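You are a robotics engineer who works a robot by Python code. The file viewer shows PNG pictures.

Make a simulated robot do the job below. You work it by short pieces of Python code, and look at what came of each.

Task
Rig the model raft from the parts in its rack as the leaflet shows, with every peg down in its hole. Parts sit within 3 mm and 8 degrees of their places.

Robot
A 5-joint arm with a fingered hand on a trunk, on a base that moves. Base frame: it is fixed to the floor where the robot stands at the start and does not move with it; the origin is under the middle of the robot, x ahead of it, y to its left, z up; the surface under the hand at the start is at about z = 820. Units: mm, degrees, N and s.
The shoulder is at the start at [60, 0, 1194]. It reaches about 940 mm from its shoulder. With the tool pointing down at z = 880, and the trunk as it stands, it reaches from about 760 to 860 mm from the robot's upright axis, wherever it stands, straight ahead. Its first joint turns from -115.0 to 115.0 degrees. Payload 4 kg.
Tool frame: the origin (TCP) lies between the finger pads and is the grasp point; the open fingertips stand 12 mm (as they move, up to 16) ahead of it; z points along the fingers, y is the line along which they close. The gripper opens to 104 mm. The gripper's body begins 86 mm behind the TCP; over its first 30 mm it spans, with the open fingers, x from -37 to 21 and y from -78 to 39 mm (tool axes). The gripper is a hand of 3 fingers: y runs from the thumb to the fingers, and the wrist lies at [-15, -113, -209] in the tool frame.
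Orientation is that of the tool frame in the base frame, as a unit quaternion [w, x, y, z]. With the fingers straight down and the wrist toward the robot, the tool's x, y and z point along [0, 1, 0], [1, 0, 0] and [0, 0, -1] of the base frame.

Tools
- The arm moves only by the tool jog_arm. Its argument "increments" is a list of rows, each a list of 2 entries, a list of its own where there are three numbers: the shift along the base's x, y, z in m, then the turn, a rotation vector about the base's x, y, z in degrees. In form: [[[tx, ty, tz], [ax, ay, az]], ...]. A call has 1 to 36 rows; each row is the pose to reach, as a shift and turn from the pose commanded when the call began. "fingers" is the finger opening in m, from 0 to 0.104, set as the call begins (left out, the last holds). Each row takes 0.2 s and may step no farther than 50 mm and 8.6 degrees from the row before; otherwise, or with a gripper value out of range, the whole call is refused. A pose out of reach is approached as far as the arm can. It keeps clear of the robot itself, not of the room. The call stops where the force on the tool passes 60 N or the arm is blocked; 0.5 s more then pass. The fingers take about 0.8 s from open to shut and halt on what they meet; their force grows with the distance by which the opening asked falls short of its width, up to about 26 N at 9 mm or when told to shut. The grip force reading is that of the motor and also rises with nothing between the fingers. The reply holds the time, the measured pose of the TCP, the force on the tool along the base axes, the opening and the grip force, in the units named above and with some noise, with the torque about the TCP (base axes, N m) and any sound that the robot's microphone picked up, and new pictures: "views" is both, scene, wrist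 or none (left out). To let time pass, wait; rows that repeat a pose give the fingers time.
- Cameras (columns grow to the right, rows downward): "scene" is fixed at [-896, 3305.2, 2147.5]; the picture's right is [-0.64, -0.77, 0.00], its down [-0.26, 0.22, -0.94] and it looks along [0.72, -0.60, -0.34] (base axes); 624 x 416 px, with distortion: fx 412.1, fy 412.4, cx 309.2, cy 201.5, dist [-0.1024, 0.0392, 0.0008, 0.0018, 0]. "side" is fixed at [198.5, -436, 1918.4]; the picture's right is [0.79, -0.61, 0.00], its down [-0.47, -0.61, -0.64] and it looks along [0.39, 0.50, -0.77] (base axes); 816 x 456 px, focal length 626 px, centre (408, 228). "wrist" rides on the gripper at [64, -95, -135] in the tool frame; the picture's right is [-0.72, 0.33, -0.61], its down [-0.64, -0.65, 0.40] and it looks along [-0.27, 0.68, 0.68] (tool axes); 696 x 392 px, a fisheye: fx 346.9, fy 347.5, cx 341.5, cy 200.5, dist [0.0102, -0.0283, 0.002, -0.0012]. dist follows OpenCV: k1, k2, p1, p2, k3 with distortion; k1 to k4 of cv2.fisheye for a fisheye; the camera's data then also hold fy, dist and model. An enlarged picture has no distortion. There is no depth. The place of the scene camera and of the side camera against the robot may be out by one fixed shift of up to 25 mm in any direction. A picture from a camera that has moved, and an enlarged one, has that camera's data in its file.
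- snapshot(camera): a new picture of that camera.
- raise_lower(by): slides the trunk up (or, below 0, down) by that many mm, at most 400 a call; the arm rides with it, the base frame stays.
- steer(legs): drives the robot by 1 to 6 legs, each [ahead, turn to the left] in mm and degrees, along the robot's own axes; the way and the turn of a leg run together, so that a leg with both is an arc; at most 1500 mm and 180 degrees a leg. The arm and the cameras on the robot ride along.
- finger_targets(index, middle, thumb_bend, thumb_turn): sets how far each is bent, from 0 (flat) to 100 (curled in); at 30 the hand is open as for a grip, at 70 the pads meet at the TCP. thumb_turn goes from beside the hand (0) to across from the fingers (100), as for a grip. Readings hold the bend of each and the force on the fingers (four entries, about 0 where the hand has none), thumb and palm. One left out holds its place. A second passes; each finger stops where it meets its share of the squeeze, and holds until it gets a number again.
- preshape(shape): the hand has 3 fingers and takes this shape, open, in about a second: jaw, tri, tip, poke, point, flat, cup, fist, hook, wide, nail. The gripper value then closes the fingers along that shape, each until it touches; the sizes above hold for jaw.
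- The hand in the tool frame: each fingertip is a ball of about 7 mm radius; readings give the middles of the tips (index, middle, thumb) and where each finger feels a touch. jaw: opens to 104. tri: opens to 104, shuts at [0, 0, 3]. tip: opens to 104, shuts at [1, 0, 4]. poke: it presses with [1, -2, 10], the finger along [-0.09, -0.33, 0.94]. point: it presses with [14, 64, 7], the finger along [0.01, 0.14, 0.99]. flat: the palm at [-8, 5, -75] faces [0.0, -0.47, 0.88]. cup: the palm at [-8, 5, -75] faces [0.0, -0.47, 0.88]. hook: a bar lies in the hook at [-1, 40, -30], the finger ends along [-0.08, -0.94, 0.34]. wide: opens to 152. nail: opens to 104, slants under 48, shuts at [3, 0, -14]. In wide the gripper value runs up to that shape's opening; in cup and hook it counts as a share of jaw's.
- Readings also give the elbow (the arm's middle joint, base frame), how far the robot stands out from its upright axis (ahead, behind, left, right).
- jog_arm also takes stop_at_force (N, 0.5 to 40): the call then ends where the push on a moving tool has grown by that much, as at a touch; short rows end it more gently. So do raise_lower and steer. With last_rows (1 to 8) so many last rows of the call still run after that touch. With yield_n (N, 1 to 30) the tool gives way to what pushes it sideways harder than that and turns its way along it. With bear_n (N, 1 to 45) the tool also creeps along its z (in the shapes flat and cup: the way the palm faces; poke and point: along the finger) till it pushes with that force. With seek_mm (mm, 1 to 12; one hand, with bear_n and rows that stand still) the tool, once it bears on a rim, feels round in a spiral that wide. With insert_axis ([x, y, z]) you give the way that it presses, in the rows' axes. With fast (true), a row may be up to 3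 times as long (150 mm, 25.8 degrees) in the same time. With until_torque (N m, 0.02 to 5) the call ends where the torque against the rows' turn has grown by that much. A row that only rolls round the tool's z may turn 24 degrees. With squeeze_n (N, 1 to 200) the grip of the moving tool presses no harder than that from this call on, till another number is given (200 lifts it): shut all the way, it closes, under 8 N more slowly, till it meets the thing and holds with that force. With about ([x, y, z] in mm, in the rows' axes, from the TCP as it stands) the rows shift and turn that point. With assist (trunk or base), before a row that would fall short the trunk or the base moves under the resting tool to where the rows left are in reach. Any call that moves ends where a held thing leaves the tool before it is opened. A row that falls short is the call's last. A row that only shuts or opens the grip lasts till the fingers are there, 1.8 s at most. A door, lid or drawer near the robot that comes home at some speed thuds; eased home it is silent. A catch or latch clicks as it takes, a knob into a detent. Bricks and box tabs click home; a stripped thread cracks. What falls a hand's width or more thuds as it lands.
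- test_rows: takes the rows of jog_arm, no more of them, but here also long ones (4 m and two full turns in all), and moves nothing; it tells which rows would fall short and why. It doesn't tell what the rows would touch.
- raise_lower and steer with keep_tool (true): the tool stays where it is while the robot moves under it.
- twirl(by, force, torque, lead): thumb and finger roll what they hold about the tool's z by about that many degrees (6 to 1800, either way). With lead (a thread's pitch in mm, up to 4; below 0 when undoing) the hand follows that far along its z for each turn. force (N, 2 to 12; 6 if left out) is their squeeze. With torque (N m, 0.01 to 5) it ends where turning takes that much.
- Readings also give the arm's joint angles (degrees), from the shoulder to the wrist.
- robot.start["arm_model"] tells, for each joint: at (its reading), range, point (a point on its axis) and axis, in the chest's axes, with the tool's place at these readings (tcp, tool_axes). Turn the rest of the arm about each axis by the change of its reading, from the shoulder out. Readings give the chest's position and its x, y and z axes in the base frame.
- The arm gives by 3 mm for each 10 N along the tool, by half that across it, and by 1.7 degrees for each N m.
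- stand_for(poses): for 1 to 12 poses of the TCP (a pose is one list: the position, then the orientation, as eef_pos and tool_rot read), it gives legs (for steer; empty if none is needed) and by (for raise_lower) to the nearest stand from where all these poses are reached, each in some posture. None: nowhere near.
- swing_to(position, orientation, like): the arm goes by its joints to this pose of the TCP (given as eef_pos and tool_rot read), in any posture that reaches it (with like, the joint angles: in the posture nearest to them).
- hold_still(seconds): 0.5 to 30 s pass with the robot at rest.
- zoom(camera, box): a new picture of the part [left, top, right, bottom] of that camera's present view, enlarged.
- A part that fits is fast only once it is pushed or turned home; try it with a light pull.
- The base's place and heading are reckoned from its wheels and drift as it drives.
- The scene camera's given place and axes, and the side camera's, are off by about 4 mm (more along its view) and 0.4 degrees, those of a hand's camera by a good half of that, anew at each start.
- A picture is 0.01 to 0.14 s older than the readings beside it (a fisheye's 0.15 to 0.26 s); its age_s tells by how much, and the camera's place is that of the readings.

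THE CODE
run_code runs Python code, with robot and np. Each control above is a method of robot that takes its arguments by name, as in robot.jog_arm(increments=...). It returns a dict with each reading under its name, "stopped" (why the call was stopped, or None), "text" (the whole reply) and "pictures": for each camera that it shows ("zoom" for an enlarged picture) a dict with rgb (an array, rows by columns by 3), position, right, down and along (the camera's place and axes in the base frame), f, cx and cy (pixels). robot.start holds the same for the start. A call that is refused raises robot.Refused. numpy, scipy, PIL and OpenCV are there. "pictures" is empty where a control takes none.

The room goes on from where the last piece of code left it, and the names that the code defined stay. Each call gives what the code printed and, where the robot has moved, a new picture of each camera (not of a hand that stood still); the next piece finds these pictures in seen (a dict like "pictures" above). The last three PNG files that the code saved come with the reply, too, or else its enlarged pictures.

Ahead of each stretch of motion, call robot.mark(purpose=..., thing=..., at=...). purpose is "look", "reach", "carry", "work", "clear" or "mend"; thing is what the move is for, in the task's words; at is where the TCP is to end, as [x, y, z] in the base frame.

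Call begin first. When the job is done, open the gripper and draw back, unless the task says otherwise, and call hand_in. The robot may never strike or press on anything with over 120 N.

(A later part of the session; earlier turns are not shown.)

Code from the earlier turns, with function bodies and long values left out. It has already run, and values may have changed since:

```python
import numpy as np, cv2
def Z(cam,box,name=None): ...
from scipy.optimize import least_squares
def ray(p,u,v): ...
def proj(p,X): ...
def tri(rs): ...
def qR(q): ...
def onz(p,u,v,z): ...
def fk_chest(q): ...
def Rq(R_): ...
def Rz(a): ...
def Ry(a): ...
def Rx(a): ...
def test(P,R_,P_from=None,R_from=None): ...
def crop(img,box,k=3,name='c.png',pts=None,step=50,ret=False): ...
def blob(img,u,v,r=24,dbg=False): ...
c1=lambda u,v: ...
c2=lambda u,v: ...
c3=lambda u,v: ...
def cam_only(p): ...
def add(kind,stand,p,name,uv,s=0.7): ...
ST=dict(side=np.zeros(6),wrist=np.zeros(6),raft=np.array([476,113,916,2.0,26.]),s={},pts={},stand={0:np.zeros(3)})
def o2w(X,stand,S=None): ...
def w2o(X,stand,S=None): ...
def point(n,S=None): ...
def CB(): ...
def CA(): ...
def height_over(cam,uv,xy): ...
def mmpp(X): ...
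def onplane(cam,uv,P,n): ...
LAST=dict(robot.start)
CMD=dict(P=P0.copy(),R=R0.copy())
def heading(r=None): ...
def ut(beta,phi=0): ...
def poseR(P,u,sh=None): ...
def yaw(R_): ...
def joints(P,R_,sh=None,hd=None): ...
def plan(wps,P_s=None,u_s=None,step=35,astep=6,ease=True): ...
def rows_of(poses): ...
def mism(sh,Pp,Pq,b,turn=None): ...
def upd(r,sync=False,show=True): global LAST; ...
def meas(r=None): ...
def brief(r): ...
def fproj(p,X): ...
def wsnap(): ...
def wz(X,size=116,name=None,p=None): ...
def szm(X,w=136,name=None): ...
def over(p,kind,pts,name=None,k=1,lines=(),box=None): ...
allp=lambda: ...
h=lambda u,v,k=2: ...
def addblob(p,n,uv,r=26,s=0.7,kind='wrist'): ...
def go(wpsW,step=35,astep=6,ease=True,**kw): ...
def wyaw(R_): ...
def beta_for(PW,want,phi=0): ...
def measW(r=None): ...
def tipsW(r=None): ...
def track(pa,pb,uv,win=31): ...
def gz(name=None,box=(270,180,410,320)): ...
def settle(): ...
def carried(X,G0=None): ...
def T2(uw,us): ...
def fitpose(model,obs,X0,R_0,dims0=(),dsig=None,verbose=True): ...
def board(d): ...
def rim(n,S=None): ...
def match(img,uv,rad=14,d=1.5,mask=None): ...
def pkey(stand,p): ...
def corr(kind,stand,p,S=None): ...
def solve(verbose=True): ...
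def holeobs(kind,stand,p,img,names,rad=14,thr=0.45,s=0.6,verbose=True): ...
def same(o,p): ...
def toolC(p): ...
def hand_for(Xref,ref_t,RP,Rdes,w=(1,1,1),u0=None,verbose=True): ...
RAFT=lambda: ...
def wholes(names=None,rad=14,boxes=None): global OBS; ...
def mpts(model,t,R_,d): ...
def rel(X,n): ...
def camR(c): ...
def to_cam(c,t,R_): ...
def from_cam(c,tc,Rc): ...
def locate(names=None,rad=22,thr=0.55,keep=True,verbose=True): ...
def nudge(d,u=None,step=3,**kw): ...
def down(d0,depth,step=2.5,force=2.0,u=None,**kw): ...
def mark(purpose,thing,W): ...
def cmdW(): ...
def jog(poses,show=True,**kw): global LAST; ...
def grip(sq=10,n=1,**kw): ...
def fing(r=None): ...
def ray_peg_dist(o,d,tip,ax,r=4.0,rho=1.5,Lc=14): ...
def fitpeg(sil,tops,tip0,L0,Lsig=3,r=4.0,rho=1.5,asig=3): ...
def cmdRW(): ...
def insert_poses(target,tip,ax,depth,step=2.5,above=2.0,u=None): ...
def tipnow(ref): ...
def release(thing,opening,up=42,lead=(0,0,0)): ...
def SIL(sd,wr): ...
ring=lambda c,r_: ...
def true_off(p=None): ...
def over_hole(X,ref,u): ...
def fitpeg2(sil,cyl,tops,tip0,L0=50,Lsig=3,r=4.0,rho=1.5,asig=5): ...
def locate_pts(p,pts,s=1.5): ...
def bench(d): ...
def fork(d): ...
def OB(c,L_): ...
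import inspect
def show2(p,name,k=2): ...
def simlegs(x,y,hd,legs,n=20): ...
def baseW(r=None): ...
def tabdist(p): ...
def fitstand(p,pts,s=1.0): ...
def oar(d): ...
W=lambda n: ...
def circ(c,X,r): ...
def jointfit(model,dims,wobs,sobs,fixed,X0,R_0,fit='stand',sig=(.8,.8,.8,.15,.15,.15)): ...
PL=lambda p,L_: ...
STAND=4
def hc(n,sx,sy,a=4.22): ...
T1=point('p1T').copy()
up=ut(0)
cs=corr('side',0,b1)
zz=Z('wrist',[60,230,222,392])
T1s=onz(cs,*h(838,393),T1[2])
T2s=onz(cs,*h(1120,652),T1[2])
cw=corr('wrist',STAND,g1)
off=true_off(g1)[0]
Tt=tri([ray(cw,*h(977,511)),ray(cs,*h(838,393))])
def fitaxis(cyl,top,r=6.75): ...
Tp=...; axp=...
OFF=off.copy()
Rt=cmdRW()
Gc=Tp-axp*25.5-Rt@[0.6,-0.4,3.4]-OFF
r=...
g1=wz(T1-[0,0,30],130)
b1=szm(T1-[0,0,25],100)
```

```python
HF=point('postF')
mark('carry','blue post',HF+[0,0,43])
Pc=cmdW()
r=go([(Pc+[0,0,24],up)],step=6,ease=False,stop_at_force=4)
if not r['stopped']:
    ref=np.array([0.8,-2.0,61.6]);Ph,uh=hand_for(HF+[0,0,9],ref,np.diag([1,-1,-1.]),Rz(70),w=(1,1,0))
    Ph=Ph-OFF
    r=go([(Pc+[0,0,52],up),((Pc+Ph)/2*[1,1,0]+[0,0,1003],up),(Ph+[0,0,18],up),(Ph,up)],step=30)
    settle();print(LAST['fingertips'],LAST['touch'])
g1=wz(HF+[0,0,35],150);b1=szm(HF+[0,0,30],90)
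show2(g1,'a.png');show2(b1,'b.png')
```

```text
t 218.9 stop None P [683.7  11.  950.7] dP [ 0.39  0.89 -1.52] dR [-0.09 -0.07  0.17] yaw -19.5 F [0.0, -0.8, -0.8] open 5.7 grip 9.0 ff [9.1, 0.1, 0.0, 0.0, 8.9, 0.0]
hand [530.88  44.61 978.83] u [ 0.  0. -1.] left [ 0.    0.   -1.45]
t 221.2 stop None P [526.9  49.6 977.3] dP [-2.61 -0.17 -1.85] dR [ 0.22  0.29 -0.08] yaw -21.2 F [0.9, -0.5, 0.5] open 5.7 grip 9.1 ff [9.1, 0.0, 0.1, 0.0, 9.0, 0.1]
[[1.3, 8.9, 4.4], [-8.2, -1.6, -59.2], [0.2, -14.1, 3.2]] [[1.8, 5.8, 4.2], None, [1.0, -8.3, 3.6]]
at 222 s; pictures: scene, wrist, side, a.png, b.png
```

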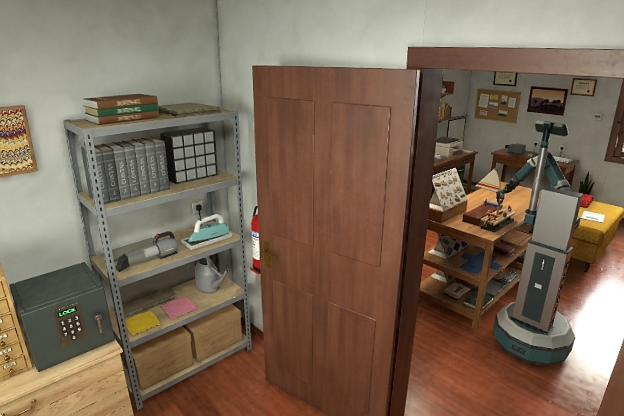

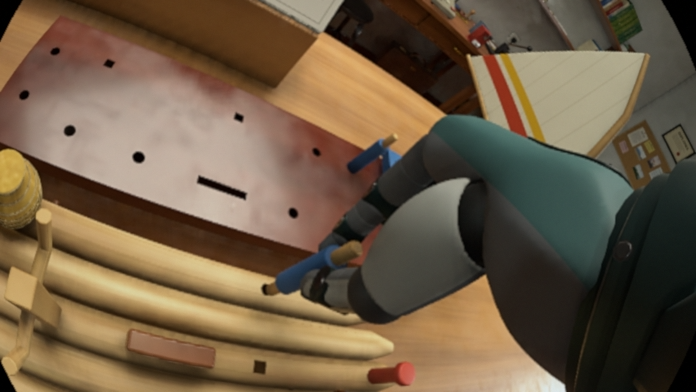

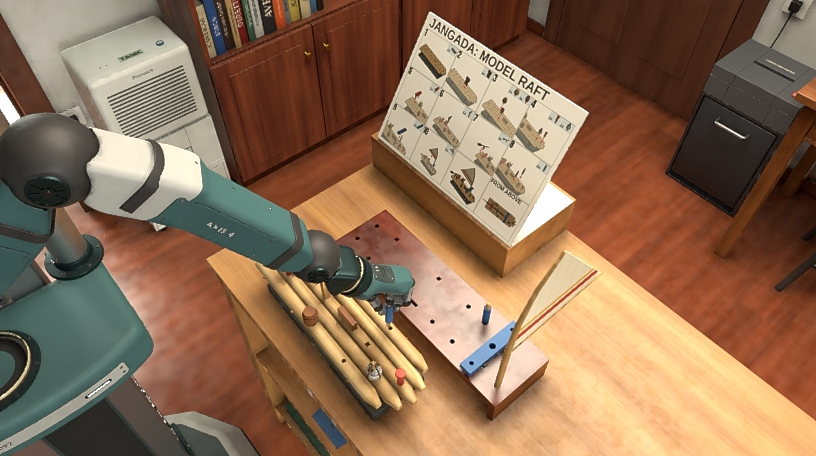

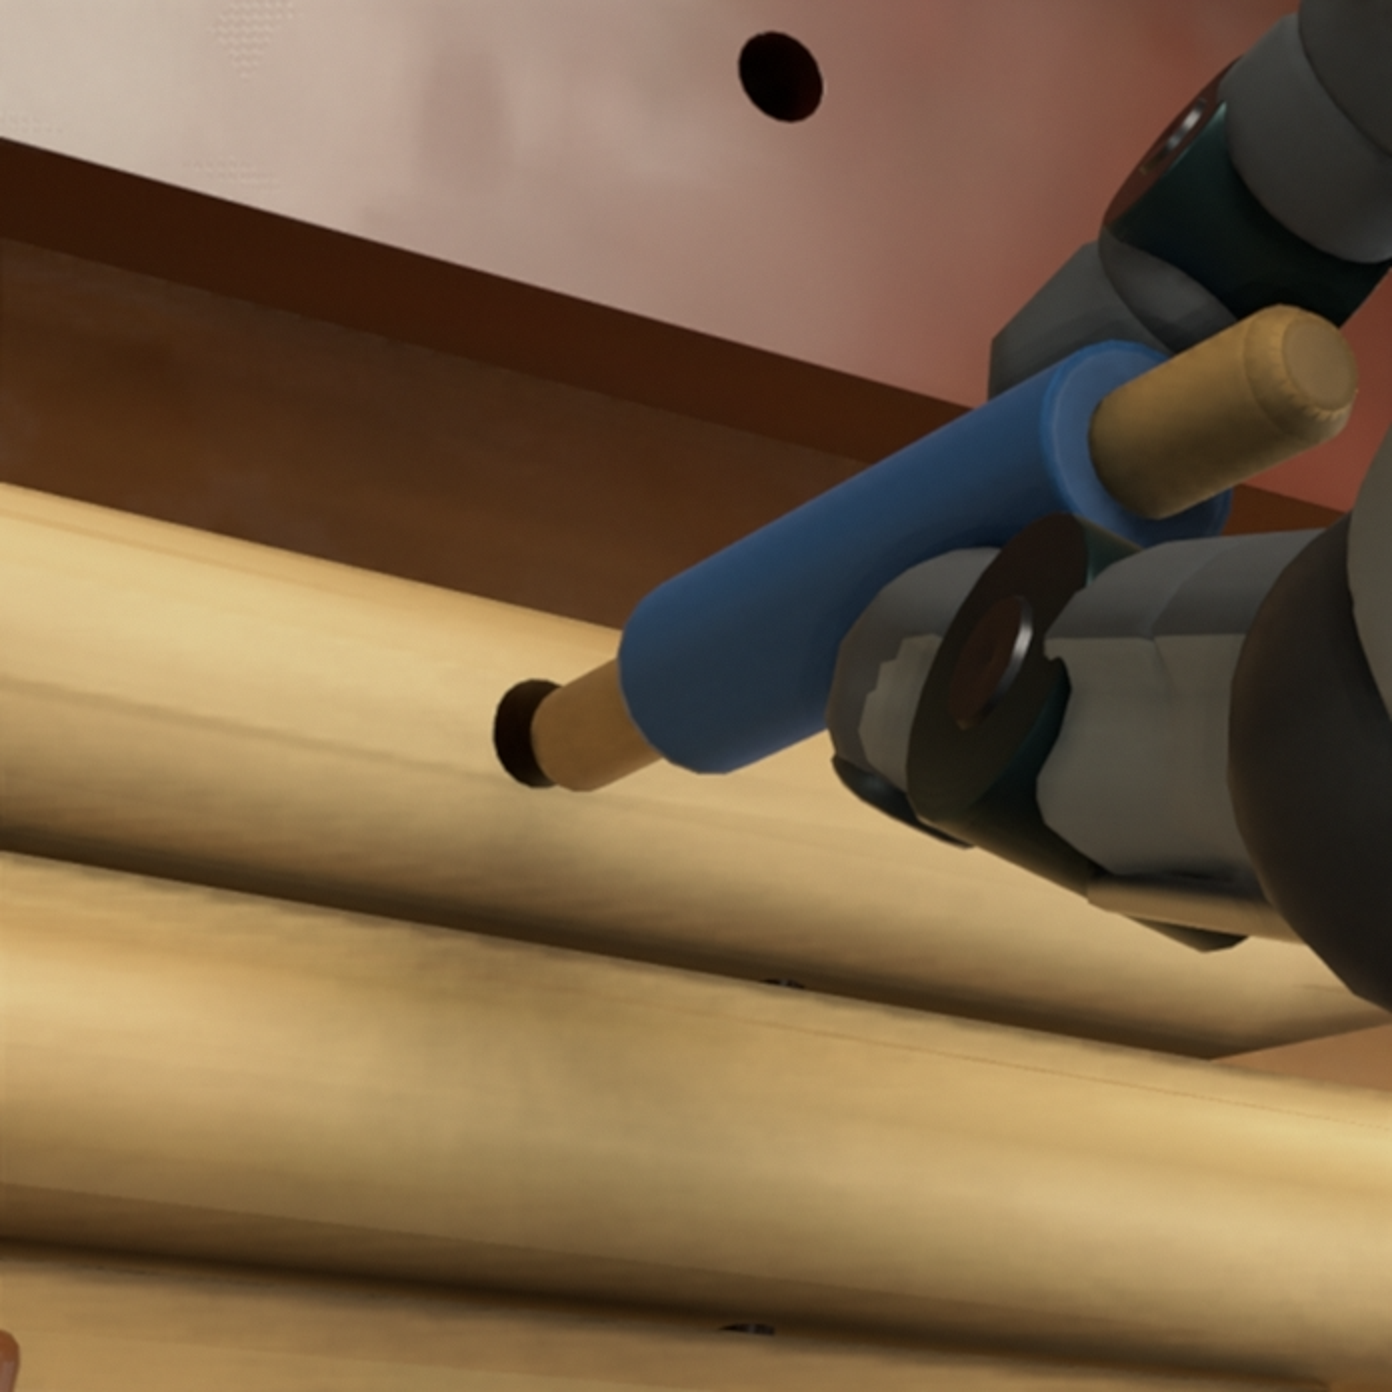

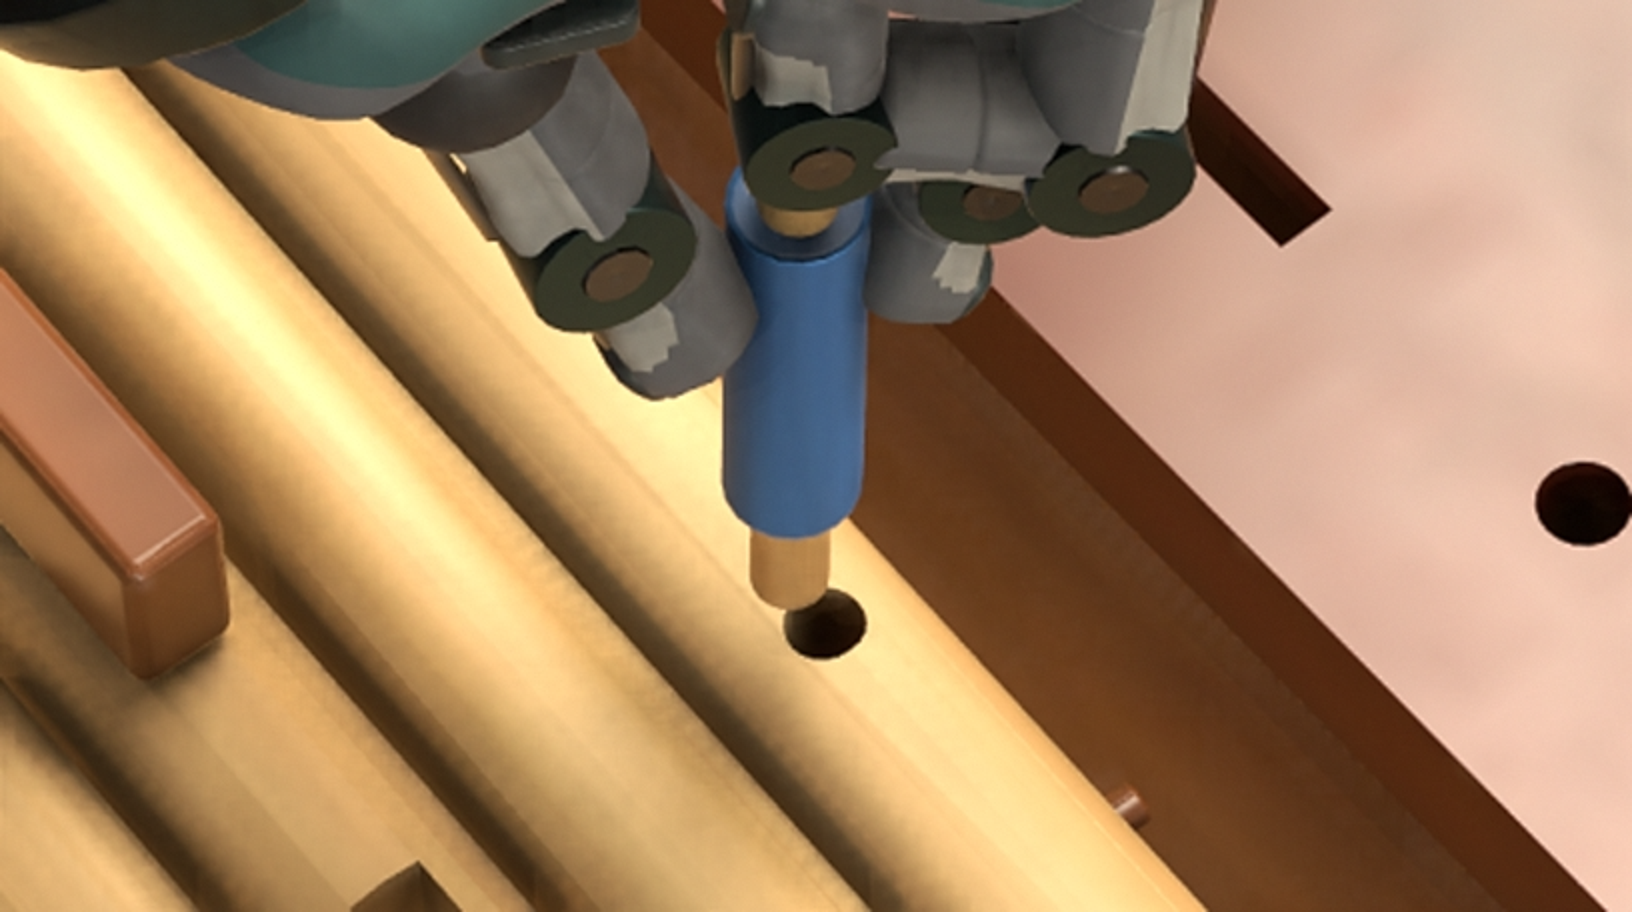

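```python
cs=corr('side',0,b1)
print('hole in side',onz(cs,*h(825,624),HF[2]-.35)-HF)
locate(['mast','postF'],keep=False)
cw=locate_pts(g1,[(HF-[0,0,.35],h(541,733))],s=.7)
cw=corr('wrist',STAND,g1)
sil=SIL([(751,545),(751,570),(760,596),(789,610),(818,598),(829,570),(830,545)],[(600,667),(565,685),(541,706),(532,735),(546,773),(580,791),(640,768)])
cyl=[(6.85,.2,SIL([(724,400),(723,480),(866,330),(863,480),(727,205)],[(660,585),(1050,367),(735,770),(820,733)])),(4,.1,SIL([],[(1120,386),(1255,316),(1185,508),(1305,448)]))]
tip,ax,L_=fitpeg2(sil,cyl,SIL([],[(1315,363)]),HF+[-3,0,7],L0=84,Lsig=1.5)
print(tip-HF,true_off(g1))
over(g1,'wrist',[tip],'a.png',2,lines=[rim('postF'),ring(tip+ax*1.5,4)])
```

```text
hole in side [ 0.03 -0.09 -0.35]
located ['mast', 'postF'] bad [] [-0.44  0.66 -0.72  0.12  0.14  0.08] rms 0.62
corr [-0.52  0.78 -0.52  0.13  0.09  0.  ] rms 0.60
tip [526.31  47.55 917.38] lean deg [ 1.89 -0.72] L 85.0 radii [6.91 3.96] rms 0.53 sd [0.05 0.05 0.12] [0.09 0.11]
[-3.    1.47  9.15] (array([-1.17, -2.11,  1.24]), array([-2.41, -0.26, -1.75]))
at 222 s; pictures: a.png
```

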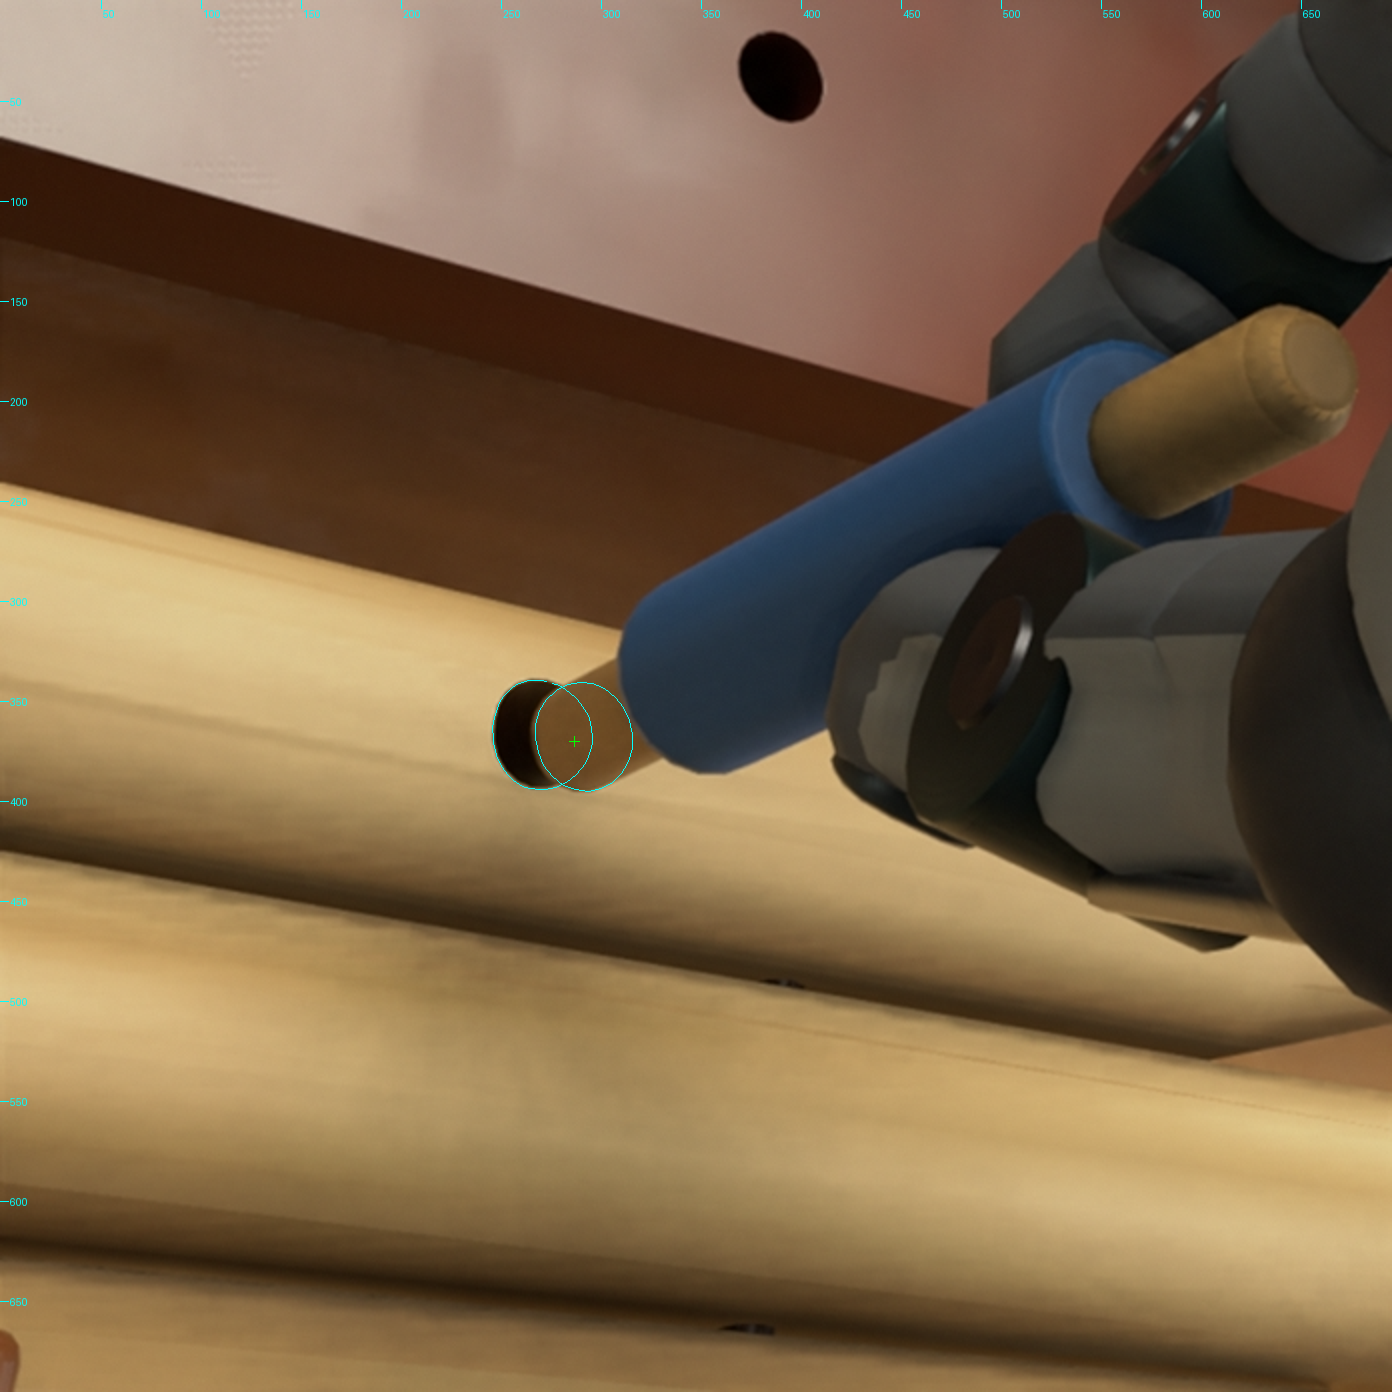

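```python
poses,ref=insert_poses(HF,tip,ax,21.5,step=2.6,above=2.0)
Pc=cmdW()
r=jog(poses,stop_at_force=2.5)
tipn=cmdW()+cmdRW()@ref;print('tip by cmd',tipn-HF)
settle();print(LAST['fingertips'],LAST['touch'])
g1=wz(HF+[0,0,25],150);b1=szm(HF+[0,0,20],90)
show2(g1,'a.png');show2(b1,'b.png')
```

```text
t 224.9 stop stopped in row 12: the force on the tool changed by as much as was asked; the commanded pose now lies on the row's line, as far along as the tool got P [530.7  49.6 950.9] dP [0.23 0.53 0.  ] dR [ 0.1  -0.05 -0.02] yaw -21.2 F [-1.1, -0.1, 1.0] open 5.8 grip 9.1 ff [9.2, 0.1, 0.0, 0.1, 9.7, 0.0]
tip by cmd [ -0.     0.   -19.25]
[[1.2, 9.0, 3.3], [-8.2, -1.6, -59.2], [0.9, -15.3, 3.7]] [[1.1, 4.7, 3.9], None, [0.5, -8.4, 3.8]]
at 225 s; pictures: scene, wrist, side, a.png, b.png
```

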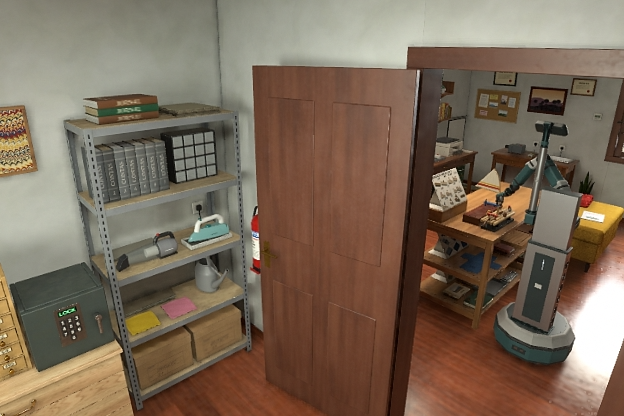

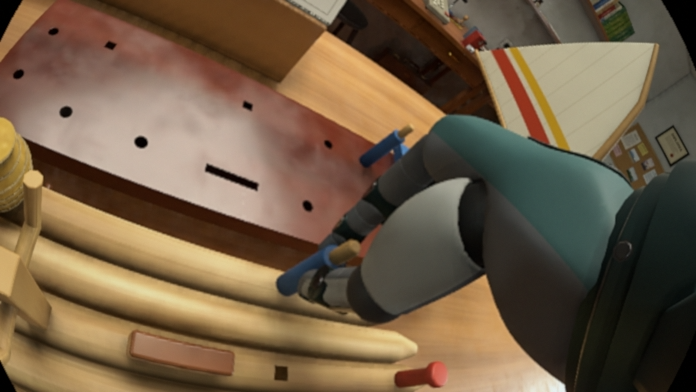

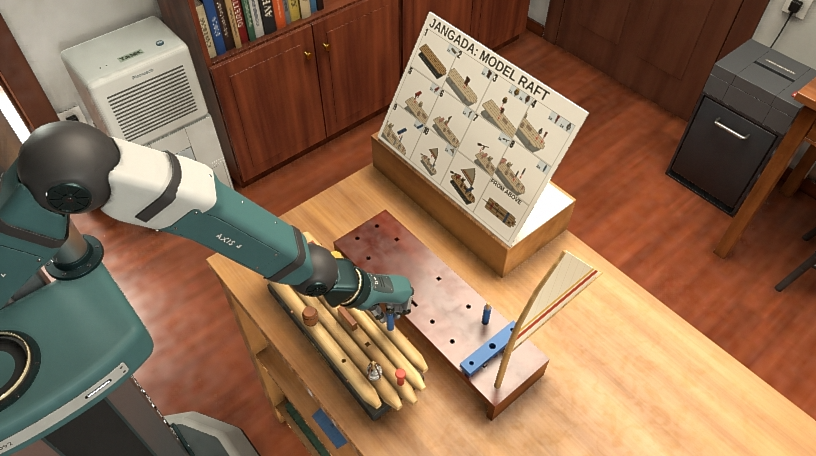

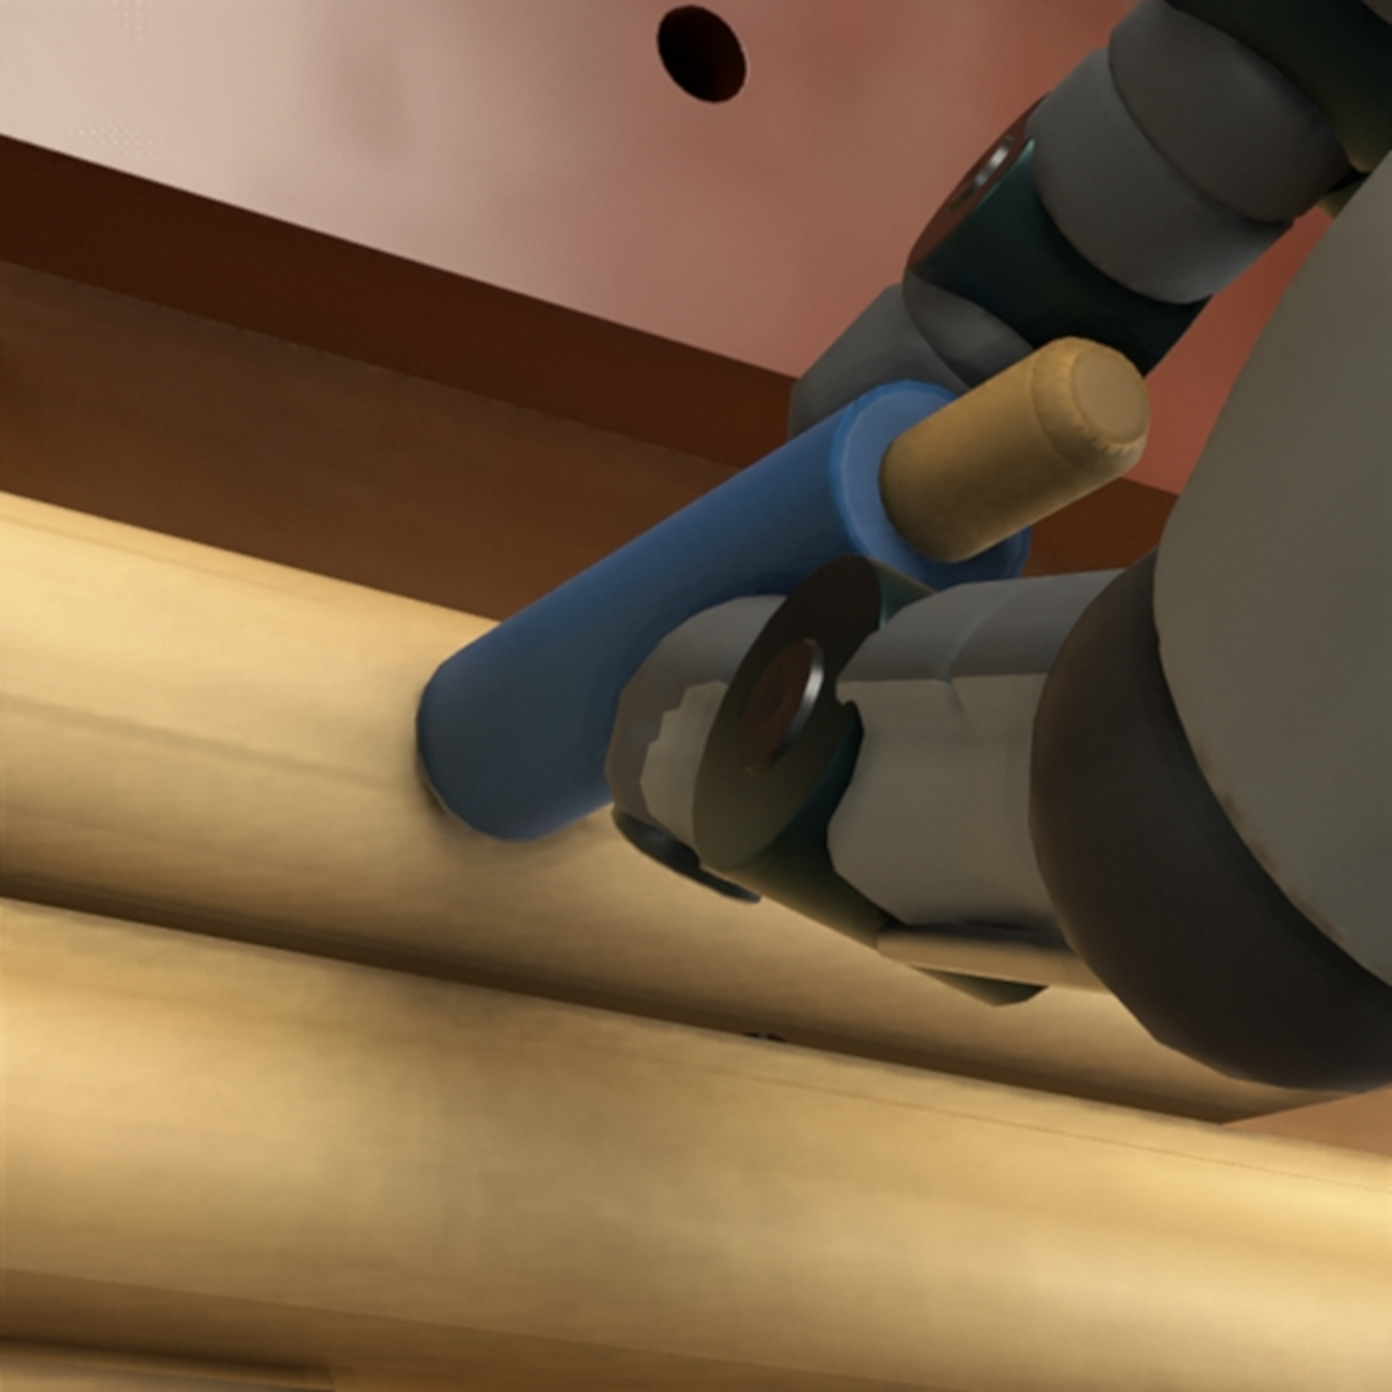

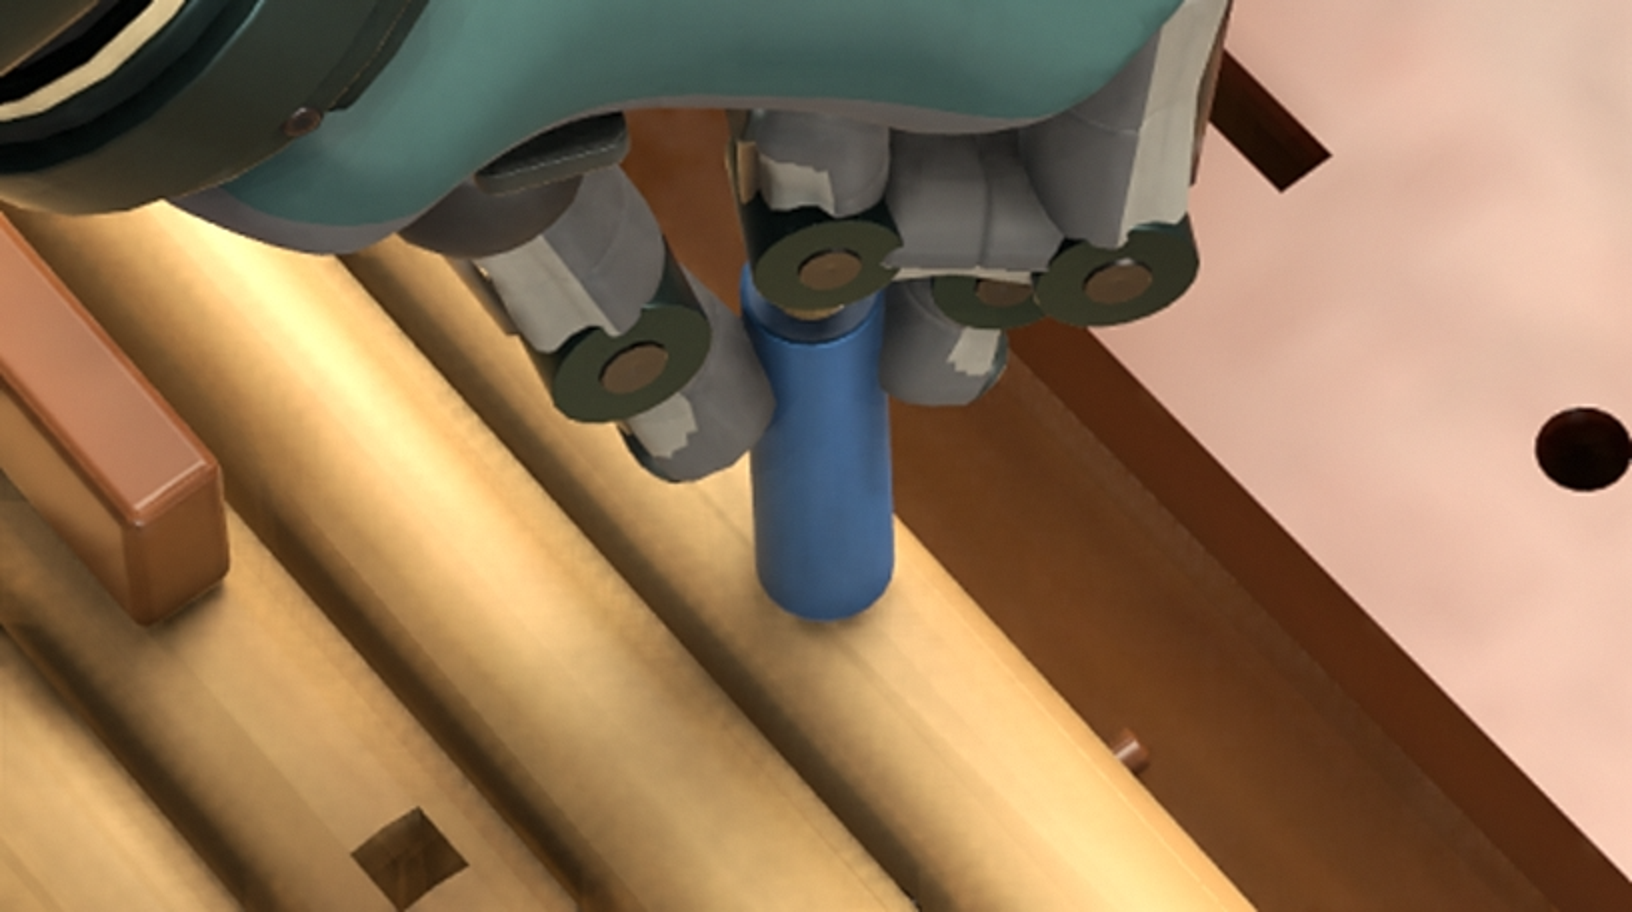

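```python
r=release('blue post',0.028,up=50)
Pc=cmdW();u0=CMD['R'][2].copy()
r=go([(Pc+[0,0,38],u0)],step=20,ease=False)
T2=T2s+(Tp-T1s);G=T2+[0,0,-25.5+3.5]-OFF
mark('reach','blue post',G)
r=go([(Pc+[6,-3,56],up),(np.array([620,-5,1010.]),up),(G+[0,0,60],up),(G+[0,0,40],up)],step=35)
settle()
g1=wz(T2-[0,0,25],130);b1=szm(T2-[0,0,15],100);zz=Z('wrist',[0,170,222,392])
show2(g1,'a.png');show2(b1,'b.png');show2(zz,'c.png')
print({n:np.round(proj(corr('wrist',STAND,zz),point(n))*2) for n in ['roar','rsAX','rsAN','rsFN','rsFX']})
```

```text
t 226.9 stop None P [529.8  48.9 989.1] dP [-0.67 -0.17 -0.8 ] dR [ 0.04  0.04 -0.12] yaw -21.3 F [-0.5, -0.5, -0.3] open 29.8 grip 0.1 ff [0.1, 0.1, 0.1, 0.0, 0.1, 0.0]
t 229.1 stop None P [685.7 -35.3 968.1] dP [ 0.12 -1.49 -0.22] dR [0.03 0.16 0.25] yaw -22.5 F [0.1, 0.0, 0.3] open 29.9 grip 0.1 ff [0.0, 0.0, 0.0, 0.0, 0.0, 0.0]
{'roar': array([701., 193.]), 'rsAX': array([360., 540.]), 'rsAN': array([330., 590.]), 'rsFN': array([652., 560.]), 'rsFX': array([668., 520.])}
at 230 s; pictures: scene, wrist, side, a.png, b.png, c.png
```

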